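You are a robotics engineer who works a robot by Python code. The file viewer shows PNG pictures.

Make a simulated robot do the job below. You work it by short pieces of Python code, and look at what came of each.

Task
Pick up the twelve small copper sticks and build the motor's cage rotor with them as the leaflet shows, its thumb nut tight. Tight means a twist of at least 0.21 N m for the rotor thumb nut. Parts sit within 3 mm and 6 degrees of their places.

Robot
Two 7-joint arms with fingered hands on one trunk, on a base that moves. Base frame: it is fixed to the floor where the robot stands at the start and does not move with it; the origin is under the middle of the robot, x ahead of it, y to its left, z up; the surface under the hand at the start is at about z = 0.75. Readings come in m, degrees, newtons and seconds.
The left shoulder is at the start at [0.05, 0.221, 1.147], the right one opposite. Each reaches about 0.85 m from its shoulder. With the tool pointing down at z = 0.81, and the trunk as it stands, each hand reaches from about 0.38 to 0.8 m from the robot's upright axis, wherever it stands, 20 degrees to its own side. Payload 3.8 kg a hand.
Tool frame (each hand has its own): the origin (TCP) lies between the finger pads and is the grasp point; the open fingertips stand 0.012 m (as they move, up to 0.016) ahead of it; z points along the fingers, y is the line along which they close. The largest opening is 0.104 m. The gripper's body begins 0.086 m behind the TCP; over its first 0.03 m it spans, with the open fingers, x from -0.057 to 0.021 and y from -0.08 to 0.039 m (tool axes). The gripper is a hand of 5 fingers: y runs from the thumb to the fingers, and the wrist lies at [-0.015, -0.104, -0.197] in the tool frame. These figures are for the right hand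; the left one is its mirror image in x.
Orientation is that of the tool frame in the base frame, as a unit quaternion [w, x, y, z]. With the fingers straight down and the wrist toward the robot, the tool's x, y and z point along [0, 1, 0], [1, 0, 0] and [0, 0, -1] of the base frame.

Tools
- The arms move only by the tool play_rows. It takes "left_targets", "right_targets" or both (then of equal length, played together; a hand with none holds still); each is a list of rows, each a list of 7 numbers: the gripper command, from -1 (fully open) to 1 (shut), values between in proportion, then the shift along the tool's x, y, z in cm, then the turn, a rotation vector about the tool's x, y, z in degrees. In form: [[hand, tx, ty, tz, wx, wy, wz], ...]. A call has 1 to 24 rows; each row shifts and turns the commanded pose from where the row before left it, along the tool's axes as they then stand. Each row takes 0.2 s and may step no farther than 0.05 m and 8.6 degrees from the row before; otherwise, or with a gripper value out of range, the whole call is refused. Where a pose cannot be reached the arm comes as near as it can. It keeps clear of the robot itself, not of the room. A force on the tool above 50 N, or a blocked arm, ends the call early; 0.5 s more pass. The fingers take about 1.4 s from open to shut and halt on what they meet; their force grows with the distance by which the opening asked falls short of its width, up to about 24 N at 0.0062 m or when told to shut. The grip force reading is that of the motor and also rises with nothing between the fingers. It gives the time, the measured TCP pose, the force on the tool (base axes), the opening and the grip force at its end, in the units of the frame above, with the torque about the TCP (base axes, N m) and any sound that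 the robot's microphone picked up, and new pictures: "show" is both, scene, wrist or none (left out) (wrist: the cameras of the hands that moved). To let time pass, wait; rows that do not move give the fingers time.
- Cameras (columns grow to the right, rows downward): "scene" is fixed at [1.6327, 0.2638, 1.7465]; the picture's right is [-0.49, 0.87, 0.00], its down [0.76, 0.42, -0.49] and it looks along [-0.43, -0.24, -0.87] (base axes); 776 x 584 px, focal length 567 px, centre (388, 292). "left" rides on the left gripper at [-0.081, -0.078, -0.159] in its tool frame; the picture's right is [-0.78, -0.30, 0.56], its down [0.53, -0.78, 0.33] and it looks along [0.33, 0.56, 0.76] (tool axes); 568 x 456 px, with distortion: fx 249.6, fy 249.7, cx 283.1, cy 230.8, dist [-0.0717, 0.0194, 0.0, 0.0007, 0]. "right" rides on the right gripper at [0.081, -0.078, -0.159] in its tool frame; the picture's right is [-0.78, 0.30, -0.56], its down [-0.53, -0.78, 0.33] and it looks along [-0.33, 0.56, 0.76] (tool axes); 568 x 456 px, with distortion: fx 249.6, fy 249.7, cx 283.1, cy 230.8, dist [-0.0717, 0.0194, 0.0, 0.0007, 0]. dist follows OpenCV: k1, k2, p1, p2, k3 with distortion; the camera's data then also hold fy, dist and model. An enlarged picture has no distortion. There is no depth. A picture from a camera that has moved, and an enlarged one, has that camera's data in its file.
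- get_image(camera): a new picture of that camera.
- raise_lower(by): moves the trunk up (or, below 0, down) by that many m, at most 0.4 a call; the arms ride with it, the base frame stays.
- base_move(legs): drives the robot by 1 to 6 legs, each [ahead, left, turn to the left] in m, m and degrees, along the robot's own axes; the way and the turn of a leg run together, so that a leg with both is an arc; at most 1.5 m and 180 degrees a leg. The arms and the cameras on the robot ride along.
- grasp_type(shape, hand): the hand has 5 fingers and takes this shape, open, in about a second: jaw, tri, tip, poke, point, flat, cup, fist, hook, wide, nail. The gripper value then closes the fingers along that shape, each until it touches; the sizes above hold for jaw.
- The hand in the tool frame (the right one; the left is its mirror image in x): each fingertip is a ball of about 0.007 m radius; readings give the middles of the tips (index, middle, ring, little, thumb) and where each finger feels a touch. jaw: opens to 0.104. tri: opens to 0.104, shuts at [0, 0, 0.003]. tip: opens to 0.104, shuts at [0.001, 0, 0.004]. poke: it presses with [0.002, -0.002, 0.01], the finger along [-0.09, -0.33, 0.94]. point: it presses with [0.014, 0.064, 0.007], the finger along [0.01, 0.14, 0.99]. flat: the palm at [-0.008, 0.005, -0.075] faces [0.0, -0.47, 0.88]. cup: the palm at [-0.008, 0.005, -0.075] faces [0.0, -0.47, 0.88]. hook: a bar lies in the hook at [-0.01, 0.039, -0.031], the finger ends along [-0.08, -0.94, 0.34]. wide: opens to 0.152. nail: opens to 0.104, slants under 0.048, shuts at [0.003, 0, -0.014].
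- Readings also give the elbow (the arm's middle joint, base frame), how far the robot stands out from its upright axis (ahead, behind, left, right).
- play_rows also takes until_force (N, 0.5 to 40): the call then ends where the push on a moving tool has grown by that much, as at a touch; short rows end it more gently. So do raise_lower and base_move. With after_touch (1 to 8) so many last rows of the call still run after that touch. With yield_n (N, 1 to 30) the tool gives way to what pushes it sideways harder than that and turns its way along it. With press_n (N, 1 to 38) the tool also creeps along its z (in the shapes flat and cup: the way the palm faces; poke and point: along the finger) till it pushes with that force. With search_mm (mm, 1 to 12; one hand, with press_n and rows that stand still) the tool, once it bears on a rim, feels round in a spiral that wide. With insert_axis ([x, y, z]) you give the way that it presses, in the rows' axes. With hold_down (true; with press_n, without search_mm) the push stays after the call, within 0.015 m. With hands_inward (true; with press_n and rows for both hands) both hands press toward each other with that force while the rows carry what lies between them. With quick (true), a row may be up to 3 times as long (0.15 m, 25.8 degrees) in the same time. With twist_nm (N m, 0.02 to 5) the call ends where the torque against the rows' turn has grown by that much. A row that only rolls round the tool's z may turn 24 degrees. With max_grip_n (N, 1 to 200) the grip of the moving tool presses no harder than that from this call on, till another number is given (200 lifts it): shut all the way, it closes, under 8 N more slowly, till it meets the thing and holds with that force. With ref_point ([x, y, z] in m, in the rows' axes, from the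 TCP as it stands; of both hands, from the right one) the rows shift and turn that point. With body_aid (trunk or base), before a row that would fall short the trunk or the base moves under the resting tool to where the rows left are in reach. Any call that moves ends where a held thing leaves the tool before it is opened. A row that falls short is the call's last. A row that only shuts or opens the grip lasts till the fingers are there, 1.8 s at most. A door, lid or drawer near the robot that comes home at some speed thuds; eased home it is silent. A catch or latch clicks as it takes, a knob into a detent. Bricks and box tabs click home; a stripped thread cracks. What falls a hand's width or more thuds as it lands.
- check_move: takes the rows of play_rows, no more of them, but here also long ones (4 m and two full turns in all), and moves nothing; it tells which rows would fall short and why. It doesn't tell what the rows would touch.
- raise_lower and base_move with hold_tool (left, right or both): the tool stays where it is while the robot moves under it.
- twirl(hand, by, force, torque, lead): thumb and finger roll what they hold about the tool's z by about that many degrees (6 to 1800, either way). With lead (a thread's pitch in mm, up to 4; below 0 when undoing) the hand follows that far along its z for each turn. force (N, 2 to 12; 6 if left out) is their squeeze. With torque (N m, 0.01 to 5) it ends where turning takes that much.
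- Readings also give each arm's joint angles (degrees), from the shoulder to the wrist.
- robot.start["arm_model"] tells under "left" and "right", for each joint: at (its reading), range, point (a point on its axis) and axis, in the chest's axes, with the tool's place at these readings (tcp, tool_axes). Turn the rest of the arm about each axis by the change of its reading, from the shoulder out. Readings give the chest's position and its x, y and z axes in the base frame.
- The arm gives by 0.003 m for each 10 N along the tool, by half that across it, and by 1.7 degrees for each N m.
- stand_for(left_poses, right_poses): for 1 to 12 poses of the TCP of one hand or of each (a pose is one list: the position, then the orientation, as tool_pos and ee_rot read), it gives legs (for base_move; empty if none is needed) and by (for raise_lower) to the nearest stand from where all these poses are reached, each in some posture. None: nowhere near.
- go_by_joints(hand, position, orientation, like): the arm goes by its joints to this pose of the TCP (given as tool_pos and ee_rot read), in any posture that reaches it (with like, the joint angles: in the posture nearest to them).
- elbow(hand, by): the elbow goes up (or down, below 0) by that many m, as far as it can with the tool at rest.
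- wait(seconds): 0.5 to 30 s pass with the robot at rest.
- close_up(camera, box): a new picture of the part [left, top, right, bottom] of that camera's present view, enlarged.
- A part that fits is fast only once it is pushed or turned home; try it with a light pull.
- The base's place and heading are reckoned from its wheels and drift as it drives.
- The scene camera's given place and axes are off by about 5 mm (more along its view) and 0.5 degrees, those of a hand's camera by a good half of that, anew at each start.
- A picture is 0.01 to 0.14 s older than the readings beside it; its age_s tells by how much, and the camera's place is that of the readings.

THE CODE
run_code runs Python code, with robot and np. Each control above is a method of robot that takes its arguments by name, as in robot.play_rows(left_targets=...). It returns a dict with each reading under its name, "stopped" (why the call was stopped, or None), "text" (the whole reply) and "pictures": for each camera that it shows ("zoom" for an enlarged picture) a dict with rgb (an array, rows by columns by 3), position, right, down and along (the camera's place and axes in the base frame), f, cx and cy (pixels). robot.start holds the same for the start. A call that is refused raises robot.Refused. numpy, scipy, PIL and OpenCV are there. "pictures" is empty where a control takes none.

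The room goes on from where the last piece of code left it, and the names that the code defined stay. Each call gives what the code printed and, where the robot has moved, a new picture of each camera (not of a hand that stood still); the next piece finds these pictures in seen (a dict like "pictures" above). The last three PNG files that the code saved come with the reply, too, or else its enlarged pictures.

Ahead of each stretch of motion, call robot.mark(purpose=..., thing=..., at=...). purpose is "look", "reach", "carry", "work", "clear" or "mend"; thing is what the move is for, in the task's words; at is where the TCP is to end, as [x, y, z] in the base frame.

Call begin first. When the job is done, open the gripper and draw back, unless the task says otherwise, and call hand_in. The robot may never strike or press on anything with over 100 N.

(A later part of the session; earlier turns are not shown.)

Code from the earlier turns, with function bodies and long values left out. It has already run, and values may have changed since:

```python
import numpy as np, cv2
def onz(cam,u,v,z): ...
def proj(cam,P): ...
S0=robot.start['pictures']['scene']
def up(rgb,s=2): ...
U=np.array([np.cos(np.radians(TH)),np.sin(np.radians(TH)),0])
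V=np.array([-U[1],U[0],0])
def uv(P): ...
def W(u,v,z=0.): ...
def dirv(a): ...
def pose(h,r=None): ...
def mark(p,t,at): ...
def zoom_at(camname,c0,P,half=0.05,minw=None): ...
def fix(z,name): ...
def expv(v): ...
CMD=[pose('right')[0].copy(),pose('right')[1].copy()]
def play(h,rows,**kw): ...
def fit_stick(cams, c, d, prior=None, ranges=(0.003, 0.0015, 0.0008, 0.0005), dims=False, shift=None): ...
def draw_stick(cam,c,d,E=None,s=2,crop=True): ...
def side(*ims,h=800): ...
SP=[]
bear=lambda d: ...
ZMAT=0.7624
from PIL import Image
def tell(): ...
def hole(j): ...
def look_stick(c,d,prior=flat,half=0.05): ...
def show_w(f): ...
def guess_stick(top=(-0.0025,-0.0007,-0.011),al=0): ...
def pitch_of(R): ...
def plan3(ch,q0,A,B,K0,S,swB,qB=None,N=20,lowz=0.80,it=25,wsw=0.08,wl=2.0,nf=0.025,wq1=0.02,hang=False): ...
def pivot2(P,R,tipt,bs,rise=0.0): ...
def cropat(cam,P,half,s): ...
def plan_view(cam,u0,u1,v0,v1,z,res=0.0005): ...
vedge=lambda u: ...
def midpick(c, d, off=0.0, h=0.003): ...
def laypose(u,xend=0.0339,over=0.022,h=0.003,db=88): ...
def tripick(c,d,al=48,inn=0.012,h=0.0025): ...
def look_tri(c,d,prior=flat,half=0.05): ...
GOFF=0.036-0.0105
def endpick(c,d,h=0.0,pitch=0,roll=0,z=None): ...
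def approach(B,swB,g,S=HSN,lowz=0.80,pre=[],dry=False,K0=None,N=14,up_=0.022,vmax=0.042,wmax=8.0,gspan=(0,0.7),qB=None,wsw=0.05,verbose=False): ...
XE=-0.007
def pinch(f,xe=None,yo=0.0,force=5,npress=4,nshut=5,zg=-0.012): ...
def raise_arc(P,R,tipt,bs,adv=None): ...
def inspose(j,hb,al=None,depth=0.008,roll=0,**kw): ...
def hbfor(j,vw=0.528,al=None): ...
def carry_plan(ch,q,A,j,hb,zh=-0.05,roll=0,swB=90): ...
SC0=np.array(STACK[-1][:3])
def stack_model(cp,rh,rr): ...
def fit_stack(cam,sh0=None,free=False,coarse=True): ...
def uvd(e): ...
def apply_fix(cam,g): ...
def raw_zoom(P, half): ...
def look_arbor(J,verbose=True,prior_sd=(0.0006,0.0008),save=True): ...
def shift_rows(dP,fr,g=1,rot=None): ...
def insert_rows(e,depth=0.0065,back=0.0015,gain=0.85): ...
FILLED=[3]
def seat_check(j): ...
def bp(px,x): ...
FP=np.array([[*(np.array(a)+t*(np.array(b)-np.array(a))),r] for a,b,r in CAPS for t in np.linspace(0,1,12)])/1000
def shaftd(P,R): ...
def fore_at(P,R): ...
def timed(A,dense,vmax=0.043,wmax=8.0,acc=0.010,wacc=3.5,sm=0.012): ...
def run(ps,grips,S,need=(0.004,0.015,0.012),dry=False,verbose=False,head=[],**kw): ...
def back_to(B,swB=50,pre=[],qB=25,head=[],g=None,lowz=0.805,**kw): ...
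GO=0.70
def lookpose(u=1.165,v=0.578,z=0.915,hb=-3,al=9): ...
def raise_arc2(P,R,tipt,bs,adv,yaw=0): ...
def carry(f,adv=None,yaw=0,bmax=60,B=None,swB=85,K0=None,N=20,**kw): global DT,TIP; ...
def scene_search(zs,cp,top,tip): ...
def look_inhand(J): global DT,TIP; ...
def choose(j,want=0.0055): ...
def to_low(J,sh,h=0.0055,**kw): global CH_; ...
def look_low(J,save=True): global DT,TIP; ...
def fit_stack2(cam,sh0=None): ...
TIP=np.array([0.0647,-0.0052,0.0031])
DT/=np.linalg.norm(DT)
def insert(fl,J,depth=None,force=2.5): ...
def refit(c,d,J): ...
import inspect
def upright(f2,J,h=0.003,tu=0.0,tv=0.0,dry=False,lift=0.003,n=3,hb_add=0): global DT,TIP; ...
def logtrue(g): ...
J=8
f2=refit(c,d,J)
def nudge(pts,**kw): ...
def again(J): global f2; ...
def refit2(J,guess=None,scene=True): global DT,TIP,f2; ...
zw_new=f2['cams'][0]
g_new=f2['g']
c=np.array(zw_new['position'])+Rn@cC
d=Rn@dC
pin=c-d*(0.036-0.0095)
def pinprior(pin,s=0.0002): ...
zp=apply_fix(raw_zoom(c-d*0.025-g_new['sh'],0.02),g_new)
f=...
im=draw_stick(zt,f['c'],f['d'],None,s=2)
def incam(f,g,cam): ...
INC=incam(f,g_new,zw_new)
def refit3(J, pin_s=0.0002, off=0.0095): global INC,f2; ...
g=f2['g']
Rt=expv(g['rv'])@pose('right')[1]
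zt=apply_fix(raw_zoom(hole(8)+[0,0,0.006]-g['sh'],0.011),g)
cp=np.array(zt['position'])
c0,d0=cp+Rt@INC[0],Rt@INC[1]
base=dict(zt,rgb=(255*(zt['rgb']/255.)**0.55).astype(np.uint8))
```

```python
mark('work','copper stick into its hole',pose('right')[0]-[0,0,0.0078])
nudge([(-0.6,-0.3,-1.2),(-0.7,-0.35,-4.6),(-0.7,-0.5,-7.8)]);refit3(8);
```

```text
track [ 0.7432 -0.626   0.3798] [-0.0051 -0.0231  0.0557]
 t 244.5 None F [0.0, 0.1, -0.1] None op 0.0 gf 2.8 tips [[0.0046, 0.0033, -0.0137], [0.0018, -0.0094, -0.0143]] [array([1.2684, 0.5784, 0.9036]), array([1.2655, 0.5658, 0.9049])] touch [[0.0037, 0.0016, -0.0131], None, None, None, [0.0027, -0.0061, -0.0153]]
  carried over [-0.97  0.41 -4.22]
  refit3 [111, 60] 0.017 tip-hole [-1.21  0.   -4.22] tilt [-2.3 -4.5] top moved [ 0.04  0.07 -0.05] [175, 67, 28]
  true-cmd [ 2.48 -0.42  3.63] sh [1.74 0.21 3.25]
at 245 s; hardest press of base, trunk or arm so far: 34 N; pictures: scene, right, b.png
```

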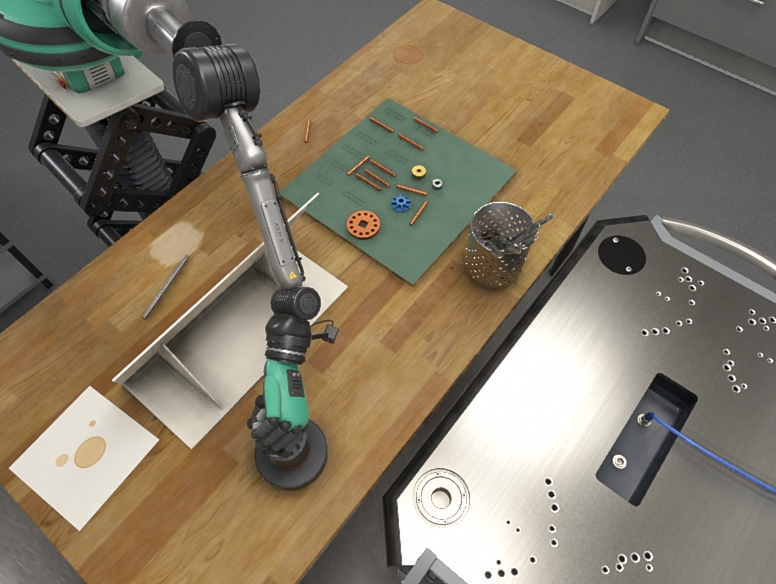

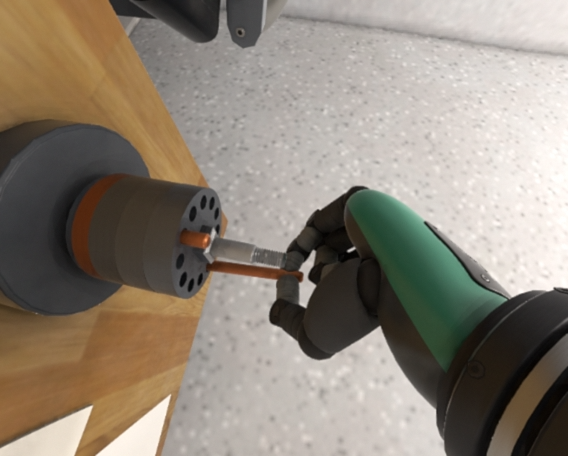

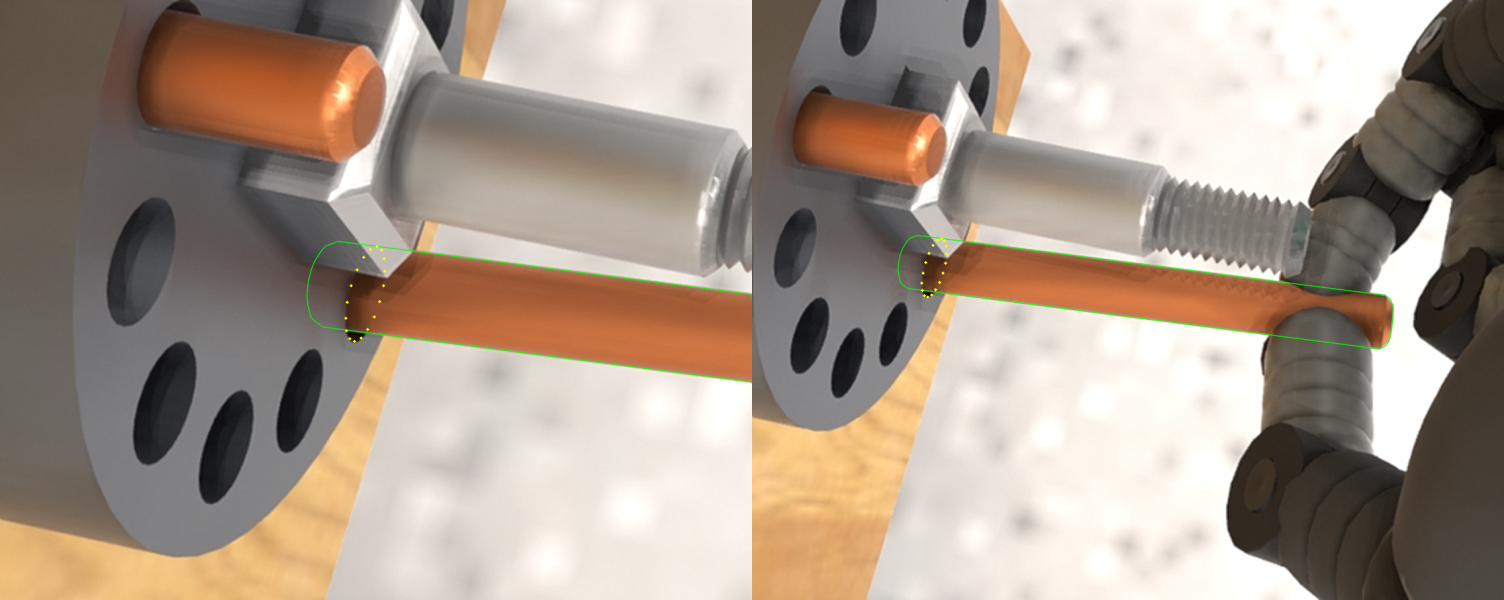

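```python
mark('clear','copper stick in its hole',pose('right')[0])
play('right',[[GO,0,0,0,0,0,0]]);tell()
def seat2(j):
    zst=raw_zoom(SC0+[0,0,0.004],0.044);g=fit_stack2(zst);cm=apply_fix(zst,g)
    im=cm['rgb']
    for k in FILLED: im=draw_stick(dict(cm,rgb=im),hole(k)+[0,0,0.0142-0.036],np.array([0,0,-1.]),None,s=1)
    zs=fix(zoom_at('scene',fix(S0,'scene'),SC0+[0,0,0.02],0.05),'scene')
    Image.fromarray(side(im,zs['rgb'],h=560)).save('b.png');return g
FILLED.append(8);g=seat2(8)
```

```text
track [ 0.6809 -0.8742  0.3477] [-0.018  -0.013   0.0464]
 t 246.0 None F [-0.4, 0.9, 0.2] [0.05, 0.05, -0.09] op 0.0151 gf 0.0 tips [[0.0027, 0.0146, -0.0132], [0.0039, -0.0158, -0.0146]] [array([1.273 , 0.5883, 0.9061]), array([1.2623, 0.56  , 0.9026])] touch None
at 246 s; hardest press of base, trunk or arm so far: 34 N; pictures: scene, right, b.png
```

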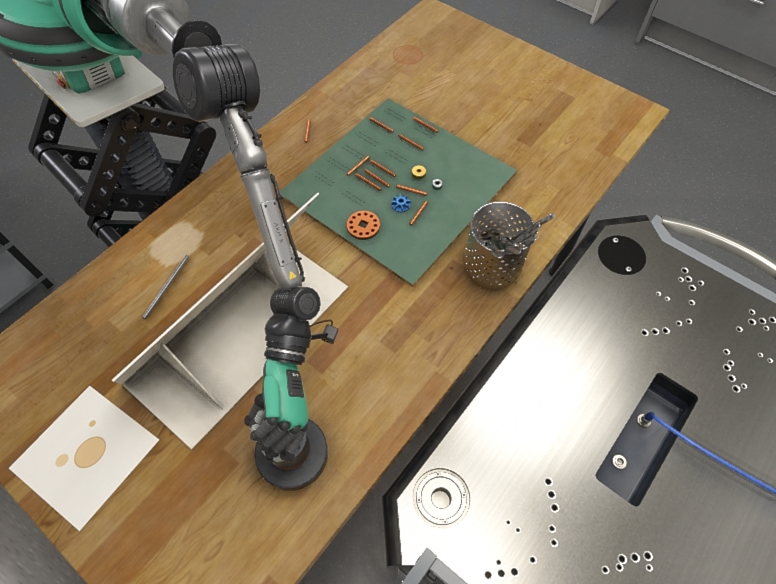

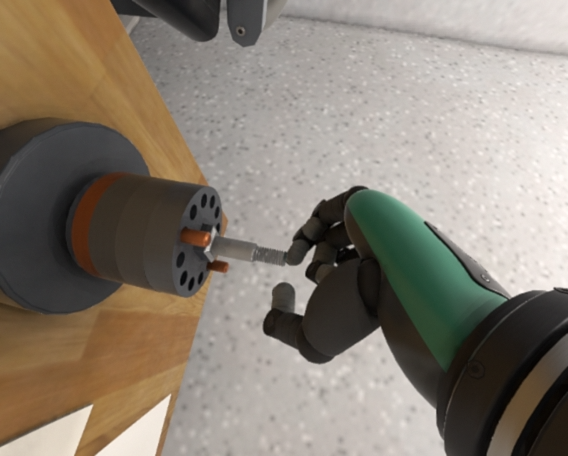

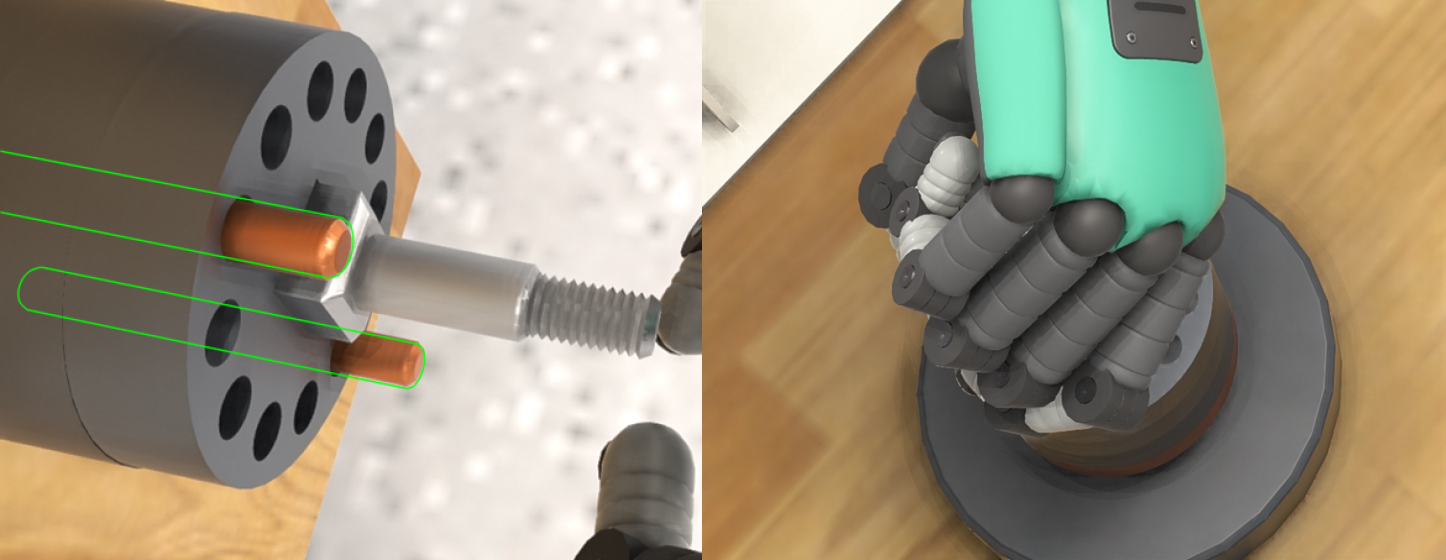

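```python
TIPk,DTk=TIP.copy(),DT.copy()
def settip(al,sk,xe=-0.007,zp=-0.013):
    global TIP,DT
    DT=np.array([np.cos(np.radians(al))*np.cos(np.radians(sk)),np.sin(np.radians(sk)),np.sin(np.radians(al))*np.cos(np.radians(sk))]);TIP=np.array([0.003,-0.0015,zp])+DT*(0.072-(0.003-xe))
for a_ in (13,25):
    settip(a_,-3 if a_<20 else -10);print('alpha',a_)
    for j in (9,10,7,11,6,0,5,1,4,2):
        out=[]
        for hb in (-20,-12,-4):
            best=-9
            for ro in ((-3,0,3,6) if a_<20 else (4,7,10,13)):
                P,R=inspose(j,hb,a_+2,0,ro);dp=0.008
                while dp>-0.003 and shaftd(P-[0,0,dp],R)<0.0006: dp-=0.0005
                best=max(best,dp)
            out.append(round(best*1000,1))
        print('  j',j,out,'hbfor',hbfor(j,al=a_))
TIP,DT=TIPk,DTk
print({i:(uv(SP[i][0]).round(4),round(bear(SP[i][1]),1)) for i in range(12)})
print(uv(CMD[0]))
```

```text
alpha 13
  j 9 [8.0, 8.0, 8.0] hbfor -14.0
  j 10 [3.5, 8.0, 8.0] hbfor -10.5
  j 7 [8.0, 8.0, 8.0] hbfor -21.0
  j 11 [2.5, 2.5, 2.5] hbfor -7.5
  j 6 [2.5, 1.5, 1.0] hbfor -22.5
  j 0 [8.0, 8.0, 5.5] hbfor -7.0
  j 5 [1.0, 1.0, 2.5] hbfor -22.0
  j 1 [8.0, 8.0, 8.0] hbfor -8.5
  j 4 [8.0, 8.0, 8.0] hbfor -19.5
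  j 2 [8.0, 8.0, 8.0] hbfor -12.0
alpha 25
  j 9 [8.0, 8.0, 8.0] hbfor -13.0
  j 10 [1.5, 3.5, 8.0] hbfor -9.0
  j 7 [8.0, 8.0, 8.0] hbfor -21.0
  j 11 [1.0, 0.5, 0.5] hbfor -6.0
  j 6 [8.0, 6.0, 4.5] hbfor -22.5
  j 0 [8.0, 8.0, 3.5] hbfor -5.5
  j 5 [4.0, 4.0, 4.5] hbfor -22.0
  j 1 [8.0, 8.0, 8.0] hbfor -7.0
  j 4 [8.0, 8.0, 8.0] hbfor -19.0
  j 2 [8.0, 8.0, 8.0] hbfor -10.5
{0: (array([0.71  , 0.5252]), np.float64(10.5)), 1: (array([0.7163, 0.4951]), np.float64(-5.7)), 2: (array([0.6368, 0.0902]), np.float64(39.9)), 3: (array([0.6887, 0.4547]), np.float64(6.4)), 4: (array([0.6461, 0.4046]), np.float64(107.1)), 5: (array([0.6648, 0.3213]), np.float64(85.8)), 6: (array([0.5292, 0.3184]), np.float64(87.6)), 7: (array([0.6334, 0.3146]), np.float64(87.7)), 8: (array([0.6854, 0.3128]), np.float64(87.6)), 9: (array([0.4617, 0.3132]), np.float64(87.0)), 10: (array([0.6603, 0.2645]), np.float64(-4.2)), 11: (array([0.526 , 0.2282]), np.float64(87.6))}
[1.2802 0.5721]
at 246 s; hardest press of base, trunk or arm so far: 34 N; pictures: none, as the robot has not moved
```

```python
zs=fix(zoom_at('scene',fix(S0,'scene'),W(0.62,0.30,0.765),0.24),'scene')
im=up(zs['rgb'],2).copy()
for i in (2,3,4,5,6,7,8,9,10,11):
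    q=proj(zs,SP[i][0])[0];cv2.putText(im,str(i),(int(q[0]*2),int(q[1]*2)),0,0.7,(255,255,0),2)
for nm,dv in (('u',U),('v',V)):
    a,b=proj(zs,np.array([W(0.5,0.1,0.75),W(0.5,0.1,0.75)+dv*0.05]));cv2.arrowedLine(im,tuple((a*2).astype(int)),tuple((b*2).astype(int)),(255,0,0),2);cv2.putText(im,nm,tuple((b*2).astype(int)),0,0.7,(255,0,0),2)
Image.fromarray(im).save('a.png')
```

```text
at 246 s; hardest press of base, trunk or arm so far: 34 N; pictures: a.png
```

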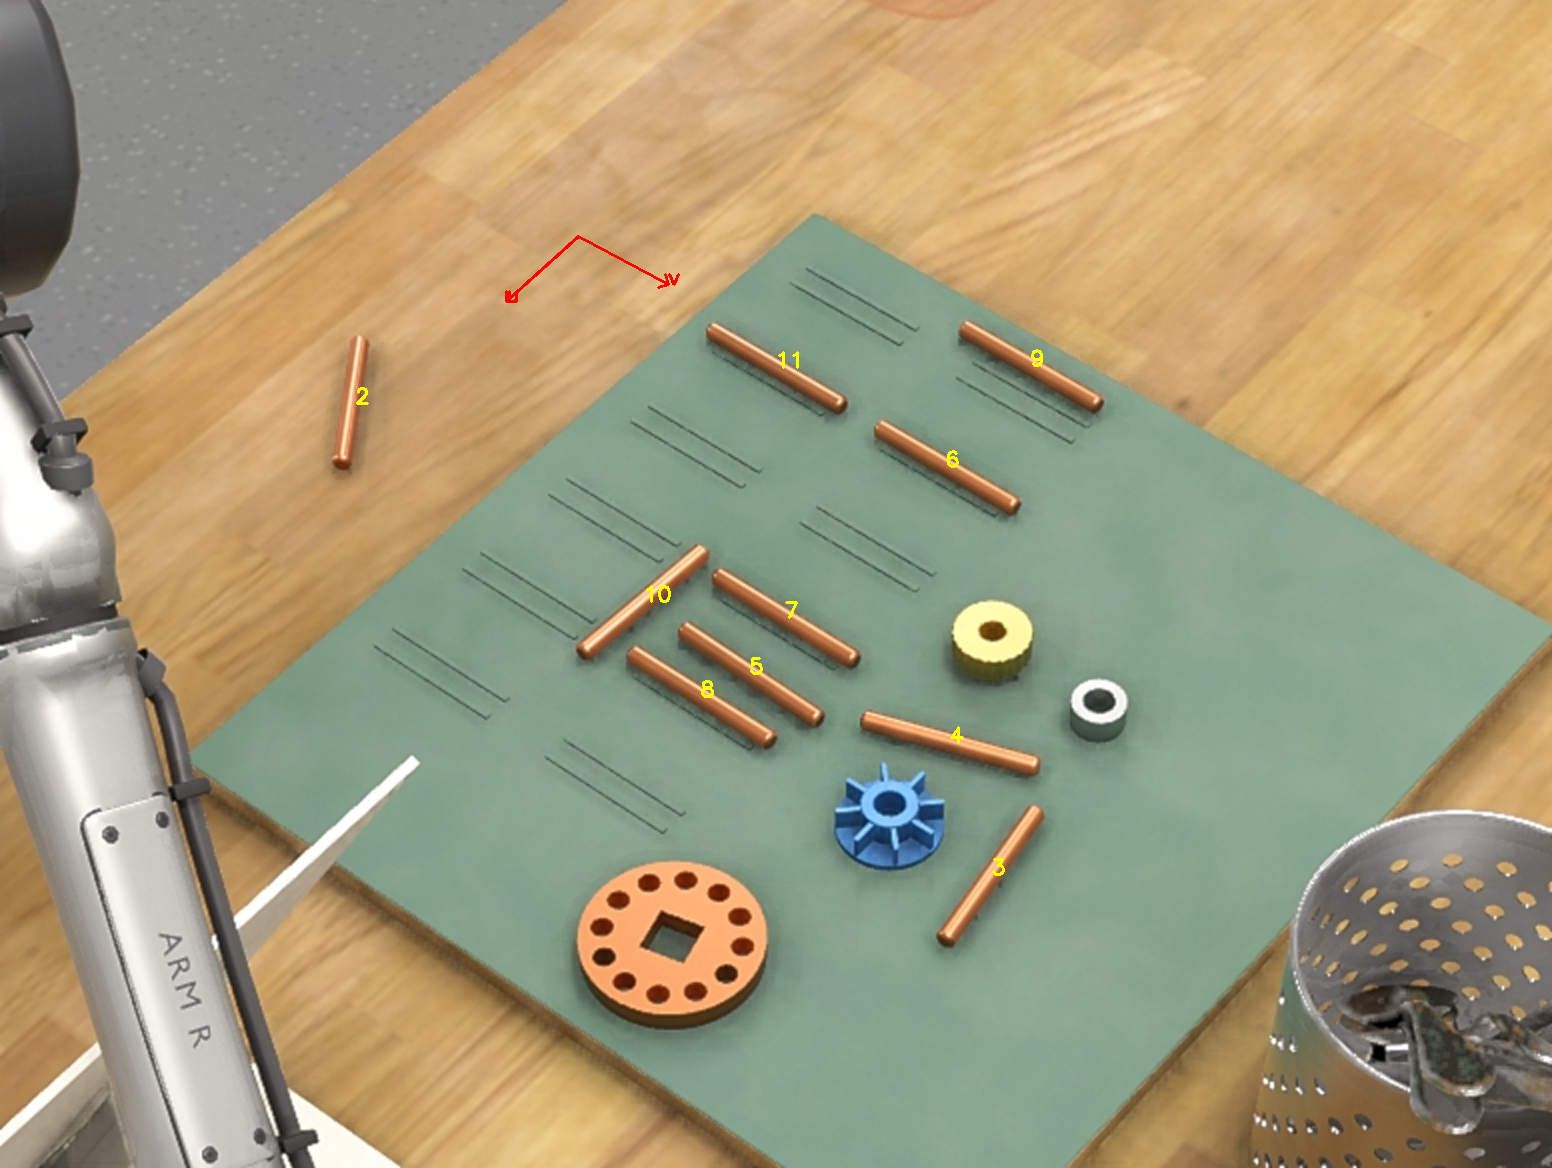

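```python
def fetch(i,dry=False,rise=0.025,z=None,swB=50,h=0.011,**kw):
    c,d=SP[i];B=endpick(c,-d,h=h,z=z);p,R=pose('right')
    mark('reach','small copper stick',B[0])
    return back_to(B,swB=swB,pre=[(p+[0,0,rise*0.6],R),(p+[0,0,rise]-U*0.008,R)],dry=dry,**kw)
print(bear(SP[3][1]),XE,GOFF)
fetch(3,dry=True)
```

```text
6.409891838031676 -0.007 0.025499999999999995
q[ 34 101 -79  98  37 -42 117] sw  43 err0.000 marg 18(j2) dq  7 fore0.044 leaf0.029 cup0.077 arb0.013 low0.773 18
NOT RUN
at 246 s; hardest press of base, trunk or arm so far: 34 N; pictures: none, as the robot has not moved
```

```python
fetch(3);tell();f=look_stick(*SP[3]);show_w(f)
```

```text
q[ 34 101 -79  98  37 -42 117] sw  43 err0.000 marg 18(j2) dq  7 fore0.044 leaf0.029 cup0.077 arb0.013 low0.773 18
  track [ 0.8439 -0.8511 -1.9522] [ 0.007  -0.0086 -0.0604]
 t 250.1 None F [-0.6, -0.7, -0.9] None op 0.0151 gf 0.0 tips [[0.0027, 0.0146, -0.0132], [0.0039, -0.0158, -0.0146]] [array([0.7136, 0.4732, 0.7782]), array([0.7157, 0.4428, 0.7796])] touch None
  stick n [0, 122] med 0.033 sh [0. 0. 0.] end in tool [-7.6  0.1 -1.4] alpha 0.0 skew 0.0
at 250 s; hardest press of base, trunk or arm so far: 34 N; pictures: scene, right, b.png
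```

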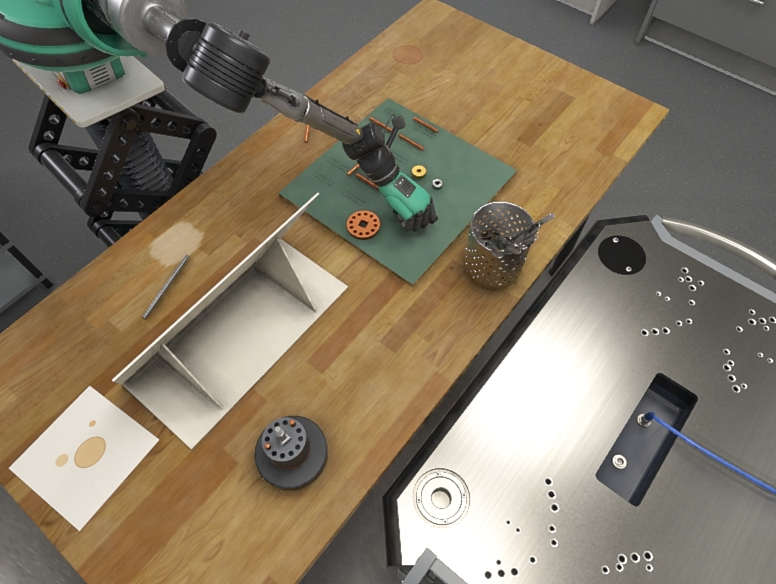

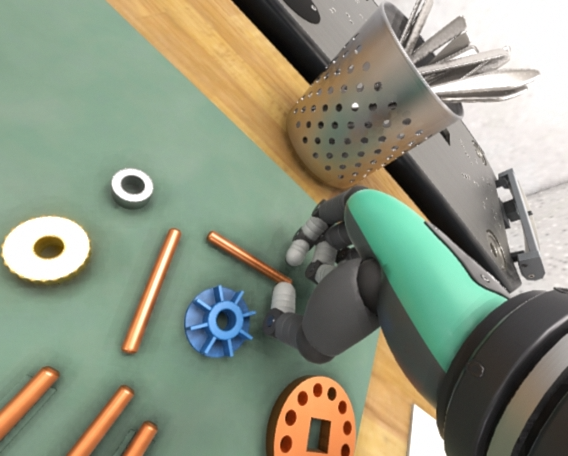

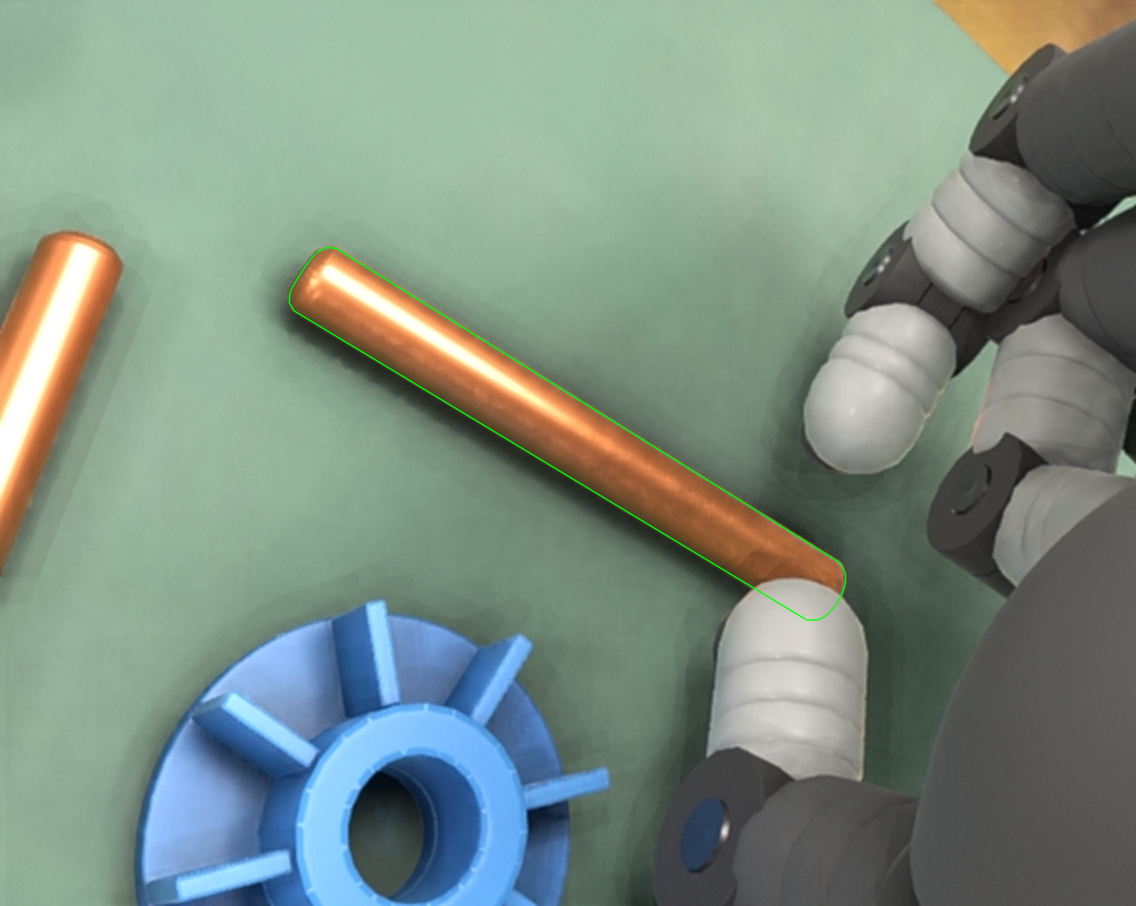

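```python
p,R=pose('right');cm=f['cams'][1]
for nm,q,z in (('blade',(605,778),0.014),('blade2',(525,640),0.014),('hub',(415,825),0.017),('rim',(568,835),0.003)):
    X=onz(cm,np.array(q)/2,ZMAT+z);print(nm,(R.T@(X-p)*1000).round(1),uv(X))
print((FP*1000).round(1))
```

```text
Traceback (most recent call last):
  File "code168", line 3, in <module>
    X=onz(cm,np.array(q)/2,ZMAT+z);print(nm,(R.T@(X-p)*1000).round(1),uv(X))
TypeError: onz() missing 1 required positional argument: 'z'
at 250 s; hardest press of base, trunk or arm so far: 34 N; pictures: none, as the robot has not moved
```

```python
for nm,q,z in (('blade',(605,778),0.014),('blade2',(525,640),0.014),('hub',(415,825),0.017),('rim',(568,835),0.003)):
    X=onz(cm,q[0]/2,q[1]/2,ZMAT+z);print(nm,(R.T@(X-p)*1000).round(1),uv(X))
print((FP*1000).round(1))
```

```text
blade [ 15.9 -34.3 -11.4] [0.7058 0.4231]
blade2 [ 29.2 -26.1 -11.4] [0.6917 0.4298]
hub [ 32.9 -46.6 -14.4] [0.6902 0.409 ]
rim [ 12.5 -37.9  -0.4] [0.7095 0.4199]
[[  3.  -10.  -15.3   8.2]
 [  2.9 -12.1 -15.9   8.2]
 [  2.8 -14.2 -16.5   8.2]
 [  2.7 -16.3 -17.1   8.2]
 [  2.6 -18.4 -17.7   8.2]
 [  2.5 -20.5 -18.3   8.2]
 [  2.5 -22.5 -19.    8.2]
 [  2.4 -24.6 -19.6   8.2]
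 [  2.3 -26.7 -20.2   8.2]
 [  2.2 -28.8 -20.8   8.2]
 [  2.1 -30.9 -21.4   8.2]
 [  2.  -33.  -22.    8.2]
 [  2.  -33.  -22.    9. ]
 [  1.8 -33.9 -25.    9. ]
 [  1.6 -34.8 -28.    9. ]
 [  1.5 -35.7 -31.    9. ]
 [  1.3 -36.6 -34.    9. ]
 [  1.1 -37.5 -37.    9. ]
 [  0.9 -38.5 -40.    9. ]
 [  0.7 -39.4 -43.    9. ]
 [  0.5 -40.3 -46.    9. ]
 [  0.4 -41.2 -49.    9. ]
 [  0.2 -42.1 -52.    9. ]
 [  0.  -43.  -55.    9. ]
 [  3.8   5.8 -13.5   7.4]
 [  3.9   7.4 -13.7   7.4]
 [  3.9   8.9 -14.    7.4]
 [  4.   10.5 -14.2   7.4]
 [  4.1  12.1 -14.4   7.4]
 [  4.1  13.6 -14.6   7.4]
 [  4.2  15.2 -14.9   7.4]
 [  4.2  16.7 -15.1   7.4]
 [  4.3  18.3 -15.3   7.4]
 [  4.4  19.9 -15.5   7.4]
 [  4.4  21.4 -15.8   7.4]
 [  4.5  23.  -16.    7.4]
 [  4.5  23.  -16.    8. ]
 [  4.6  24.4 -17.7   8. ]
 [  4.8  25.7 -19.5   8. ]
 [  4.9  27.1 -21.2   8. ]
 [  5.   28.5 -22.9   8. ]
 [  5.2  29.8 -24.6   8. ]
 [  5.3  31.2 -26.4   8. ]
 [  5.5  32.5 -28.1   8. ]
 [  5.6  33.9 -29.8   8. ]
 [  5.7  35.3 -31.5   8. ]
 [  5.9  36.6 -33.3   8. ]
 [  6.   38.  -35.    8. ]
 [ -9.    0.  -32.    7.5]
 [ -9.    2.5 -31.9   7.5]
 [ -9.    4.9 -31.8   7.5]
 [ -9.    7.4 -31.7   7.5]
 [ -9.    9.8 -31.6   7.5]
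 [ -9.   12.3 -31.5   7.5]
 [ -9.   14.7 -31.5   7.5]
 [ -9.   17.2 -31.4   7.5]
 [ -9.   19.6 -31.3   7.5]
 [ -9.   22.1 -31.2   7.5]
 [ -9.   24.5 -31.1   7.5]
 [ -9.   27.  -31.    7.5]
 [ -9.   27.  -31.    8. ]
 [ -9.   26.8 -35.    8. ]
 [ -9.   26.6 -39.    8. ]
 [ -9.   26.5 -43.    8. ]
 [ -9.   26.3 -47.    8. ]
 [ -9.   26.1 -51.    8. ]
 [ -9.   25.9 -55.    8. ]
 [ -9.   25.7 -59.    8. ]
 [ -9.   25.5 -63.    8. ]
 [ -9.   25.4 -67.    8. ]
 [ -9.   25.2 -71.    8. ]
 [ -9.   25.  -75.    8. ]
 [  6.   38.  -35.    8.5]
 [  6.2  36.8 -38.9   8.5]
 [  6.4  35.6 -42.8   8.5]
 [  6.5  34.5 -46.7   8.5]
 [  6.7  33.3 -50.6   8.5]
 [  6.9  32.1 -54.5   8.5]
 [  7.1  30.9 -58.5   8.5]
 [  7.3  29.7 -62.4   8.5]
 [  7.5  28.5 -66.3   8.5]
 [  7.6  27.4 -70.2   8.5]
 [  7.8  26.2 -74.1   8.5]
 [  8.   25.  -78.    8.5]
 [  0.  -40.  -60.   17. ]
 [  0.  -37.7 -62.3  17. ]
 [  0.  -35.5 -64.5  17. ]
 [  0.  -33.2 -66.8  17. ]
 [  0.  -30.9 -69.1  17. ]
 [  0.  -28.6 -71.4  17. ]
 [  0.  -26.4 -73.6  17. ]
 [  0.  -24.1 -75.9  17. ]
 [  0.  -21.8 -78.2  17. ]
 [  0.  -19.5 -80.5  17. ]
 [  0.  -17.3 -82.7  17. ]
 [  0.  -15.  -85.   17. ]]
at 250 s; hardest press of base, trunk or arm so far: 34 N; pictures: none, as the robot has not moved
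```

```python
mark('reach','small copper stick',pose('right')[0]-[0,0,0.011])
pinch(f,yo=-0.001,xe=-0.007);f=look_stick(f['c'],f['d']);show_w(f)
```

```text
track [0. 0. 0.] [0. 0. 0.]
 t 253.2 None F [0.0, 0.7, 4.0] [0.31, 1.24, 2.26] op 0.004 gf 5.1 tips [[0.0042, 0.0073, -0.0135], [0.0034, -0.0098, -0.0167]] [array([0.7119, 0.4666, 0.7696]), array([0.7146, 0.4497, 0.7727])] touch [[0.0043, 0.0055, -0.0088], None, None, None, [0.0027, -0.005, -0.0132]]
  stick n [0, 118] med 0.024 sh [ 0.  0. -0.] end in tool [ -6.   -1.3 -12.7] alpha -0.2 skew -0.2
at 253 s; hardest press of base, trunk or arm so far: 34 N; pictures: scene, right, b.png
```

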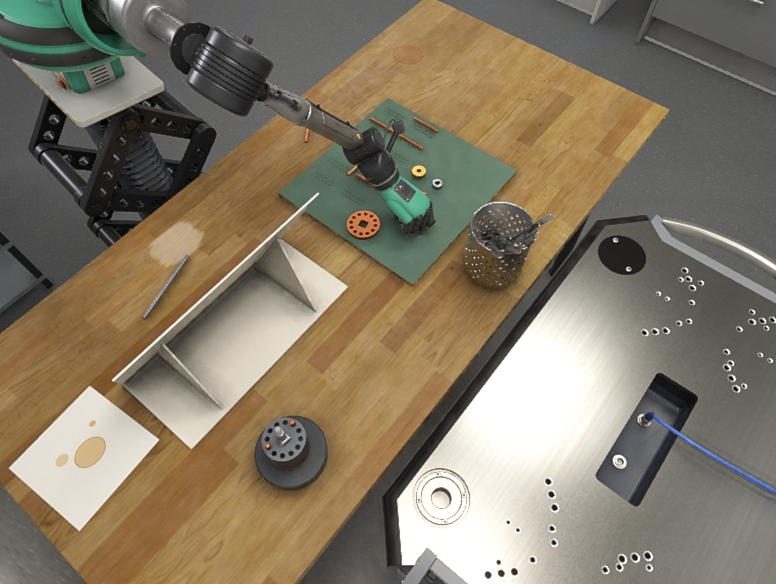

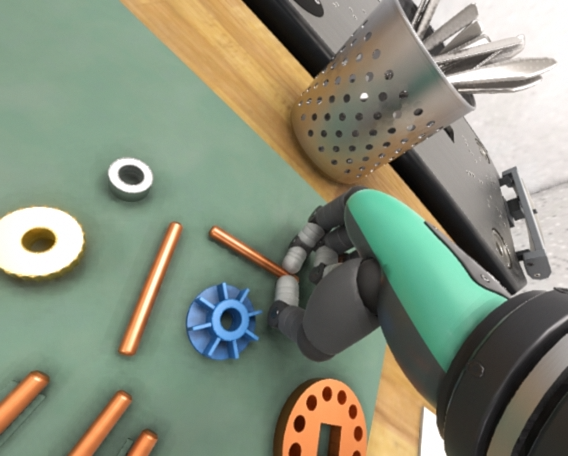

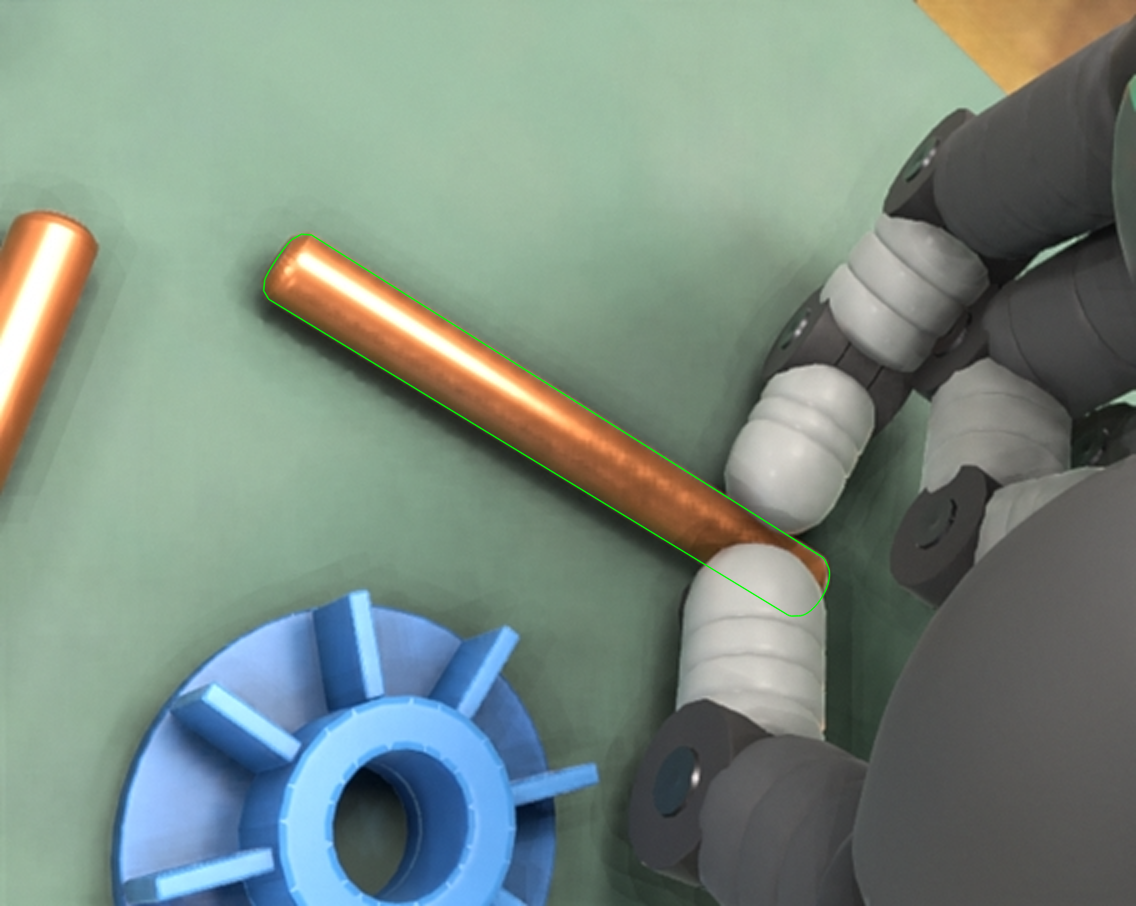

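```python
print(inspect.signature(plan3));carry(f,dry=True)
```

```text
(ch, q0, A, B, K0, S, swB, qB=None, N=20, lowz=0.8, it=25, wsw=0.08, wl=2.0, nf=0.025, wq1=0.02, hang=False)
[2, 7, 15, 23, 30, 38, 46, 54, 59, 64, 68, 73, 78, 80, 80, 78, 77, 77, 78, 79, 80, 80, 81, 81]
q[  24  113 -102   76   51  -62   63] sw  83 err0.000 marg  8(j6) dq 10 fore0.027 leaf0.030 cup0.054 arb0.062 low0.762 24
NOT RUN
at 253 s; hardest press of base, trunk or arm so far: 34 N; pictures: none, as the robot has not moved
```

```python
carry(f);tell();J=9;fi=look_inhand(J);print(fi.keys())
```

```text
[2, 7, 15, 23, 30, 38, 46, 54, 59, 64, 68, 73, 78, 80, 80, 78, 77, 77, 78, 79, 80, 80, 81, 81]
q[  24  113 -102   76   51  -62   63] sw  83 err0.000 marg  8(j6) dq 10 fore0.027 leaf0.030 cup0.054 arb0.062 low0.762 24
  track [ 3.3814 -0.3315 -2.7181] [ 0.1957 -0.0542  0.0992]
 t 258.5 None F [-0.2, 0.2, -1.6] None op 0.0014 gf 5.3 tips [[0.0039, 0.0052, -0.0125], [0.0032, -0.0108, -0.0149]] [array([1.1719, 0.5857, 0.9737]), array([1.1689, 0.5698, 0.9747])] touch [[0.0019, 0.0013, -0.0097], None, None, None, [0.0015, -0.0048, -0.0101]]
  inhand [122, 63] med 0.024 sc 0.36 tip [65.7 -2.4  1.8] top [ -5.   -2.3 -12. ] a 11.1 sk -0.1 stack [1.  0.9 2.9] [166, 74, 24] 0.024 op 0.0014
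dict_keys(['c', 'd', 'dims', 'sh', 'n', 'med', 'E', 'g'])
at 258 s; hardest press of base, trunk or arm so far: 34 N; pictures: scene, right, b.png
```

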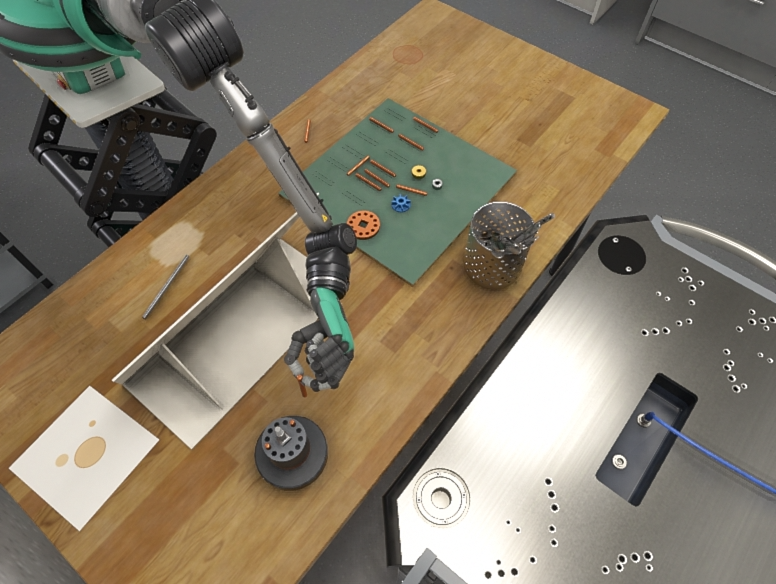

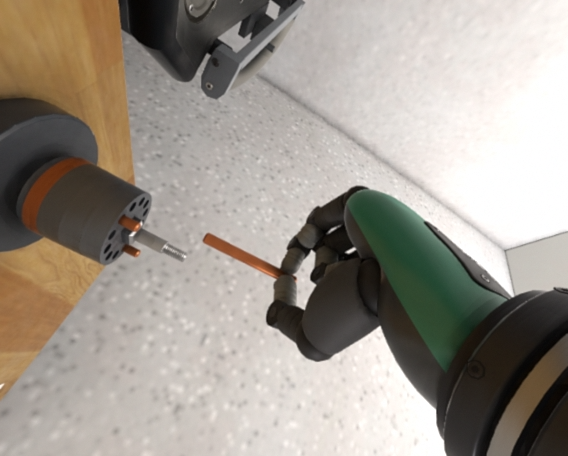

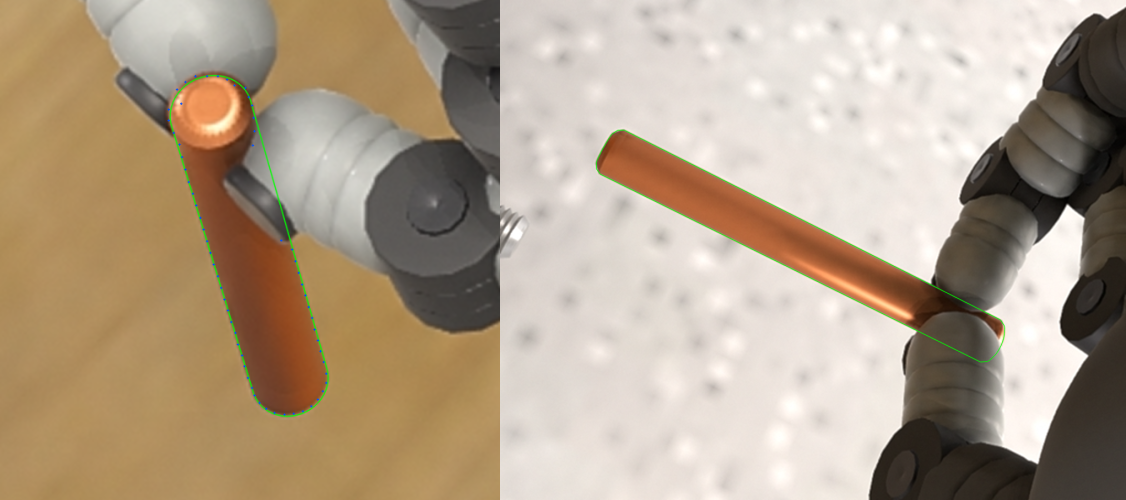

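```python
def keep_inc(fi):
    global INC
    cm=fi['E'][0]['cam'];INC=incam(fi,fi['g'],cm)
    fw=fit_stick([cm],fi['c'],fi['d'],ranges=(0.001,0.0006,0.0004));I2=incam(fw,fi['g'],cm)
    print('  wrist-only minus two-view: tip',uvd(fw['c']+fw['d']*0.036-fi['c']-fi['d']*0.036).round(2),'top',uvd(fw['c']-fw['d']*0.036-fi['c']+fi['d']*0.036).round(2))
    return I2
I2=keep_inc(fi)
to_low(9,fi['g']['sh'],h=0.005,dry=True)
```

```text
wrist-only minus two-view: tip [-0.42 -0.15 -0.01] top [0.16 0.05 0.01]
  j9 hb -12 al 14 roll 0 depth 5.5 fore 0.038 reach 0.597 tilt 2.9
  shaft gap fingers 0.0160 stick 0.0128
q[  29   93 -135   48   84  -42   60] sw 113 err0.000 marg 12(j3) dq  5 fore0.018 leaf0.036 cup0.203 arb0.012 low0.856 10
NOT RUN
at 258 s; hardest press of base, trunk or arm so far: 34 N; pictures: none, as the robot has not moved
```

```python
to_low(9,fi['g']['sh'],h=0.005);tell()
def refit4(J,sig=0.0006,off=0.008):
    # start from the stick's place in the camera's frame; depth along the hand camera's rays kept by a prior
    global f2
    p,R=pose('right');zst=raw_zoom(SC0+[0,0,0.002],0.042);g=fit_stack2(zst);Rt=expv(g['rv'])@R;cp=np.array(apply_fix(zst,g)['position'])
    c,d=cp+Rt@INC[0],Rt@INC[1];top,tip=c-d*0.036,c+d*0.036;un=lambda x:x/np.linalg.norm(x)
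    zw=apply_fix(raw_zoom(c+d*0.002-g['sh'],0.044),g);zt=apply_fix(raw_zoom(c+d*0.03-g['sh'],0.02),g);zs=fix(zoom_at('scene',fix(S0,'scene'),hole(J)+[0,0,0.03],0.03),'scene')
    pr=lambda cc,dd:[(cc-dd*0.036-top)@un(top-cp)/0.00005,(cc+dd*0.036-tip)@un(tip-cp)/0.00005]
    f=fit_stick([zw],c,d,prior=pr,ranges=(0.002,0.001,0.0006,0.0004))
    fb=fit_stick([zw,zs],f['c'],f['d'],ranges=(0.001,0.0006,0.0004))
    f.update(err=f['c']+f['d']*0.036-hole(J),g=g,cc=R.T@(f['c']-p-g['sh']),dd=R.T@f['d'],err0=tip-hole(J),errb=fb['c']+fb['d']*0.036-hole(J),cams=[zw,zs,zt]);f2=f
    print('  carried',uvd(f['err0']).round(2),'| wrist',f['n'],'%.3f'%f['med'],uvd(f['err']).round(2),'| both',fb['n'],'%.3f'%fb['med'],uvd(f['errb']).round(2),'| tilt',uvd(f['d']/1000*57.3).round(1)[:2],'top moved',uvd((f['c']-f['d']*0.036)-top).round(2),uvd((fb['c']-fb['d']*0.036)-top).round(2),g['n']);logtrue(g)
    ims=[]
    for cm,s in ((zs,3),(zt,2),(zw,2)):
        iw=draw_stick(cm,f['c'],f['d'],None,s=s)
        for qq in proj(cm,hole(J)+np.array([dirv(a_) for a_ in range(0,360,20)])*0.00435): cv2.circle(iw,(int((qq[0]+.5)*s),int((qq[1]+.5)*s)),2,(255,255,0),-1)
        if s==3: q=proj(zs,hole(J)+[0,0,0.03])[0];x0,y0=int(q[0]*3-270),int(q[1]*3-330);iw=iw[y0:y0+660,x0:x0+540]
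        elif cm is zt: iw=iw[150:750,200:800]
        ims.append(iw)
    Image.fromarray(side(*ims,h=500)).save('b.png');f['inc']=incam(f,g,zw);return f
refit4(9);
```

```text
j9 hb -12 al 14 roll 0 depth 5.5 fore 0.038 reach 0.597 tilt 2.9
  shaft gap fingers 0.0160 stick 0.0128
q[  29   93 -135   48   84  -42   60] sw 113 err0.000 marg 12(j3) dq  5 fore0.018 leaf0.036 cup0.203 arb0.012 low0.856 10
  track [ 1.8845 -0.6418 -4.4868] [ 0.0173 -0.0162 -0.0116]
 t 260.8 None F [-0.2, -0.4, -0.7] None op 0.0014 gf 4.7 tips [[0.0039, 0.0052, -0.0125], [0.0032, -0.0108, -0.0149]] [array([1.2665, 0.5874, 0.9147]), array([1.261 , 0.5722, 0.916 ])] touch [[0.0025, 0.0024, -0.0107], None, None, None, [0.0019, -0.0054, -0.0094]]
  carried [-0.01 -0.3   4.96] | wrist [65] 0.016 [ 0.04 -0.68  4.65] | both [65, 31] 0.028 [ 0.71 -0.53  4.73] | tilt [-2.8  0.3] top moved [ 0.1  -0.04 -0.3 ] [ 0.1  -0.07 -0.2 ] [165, 73, 23]
  true-cmd [ 4.37  0.69 -0.28] sh [2.49 1.33 4.21]
at 261 s; hardest press of base, trunk or arm so far: 34 N; pictures: scene, right, b.png
```

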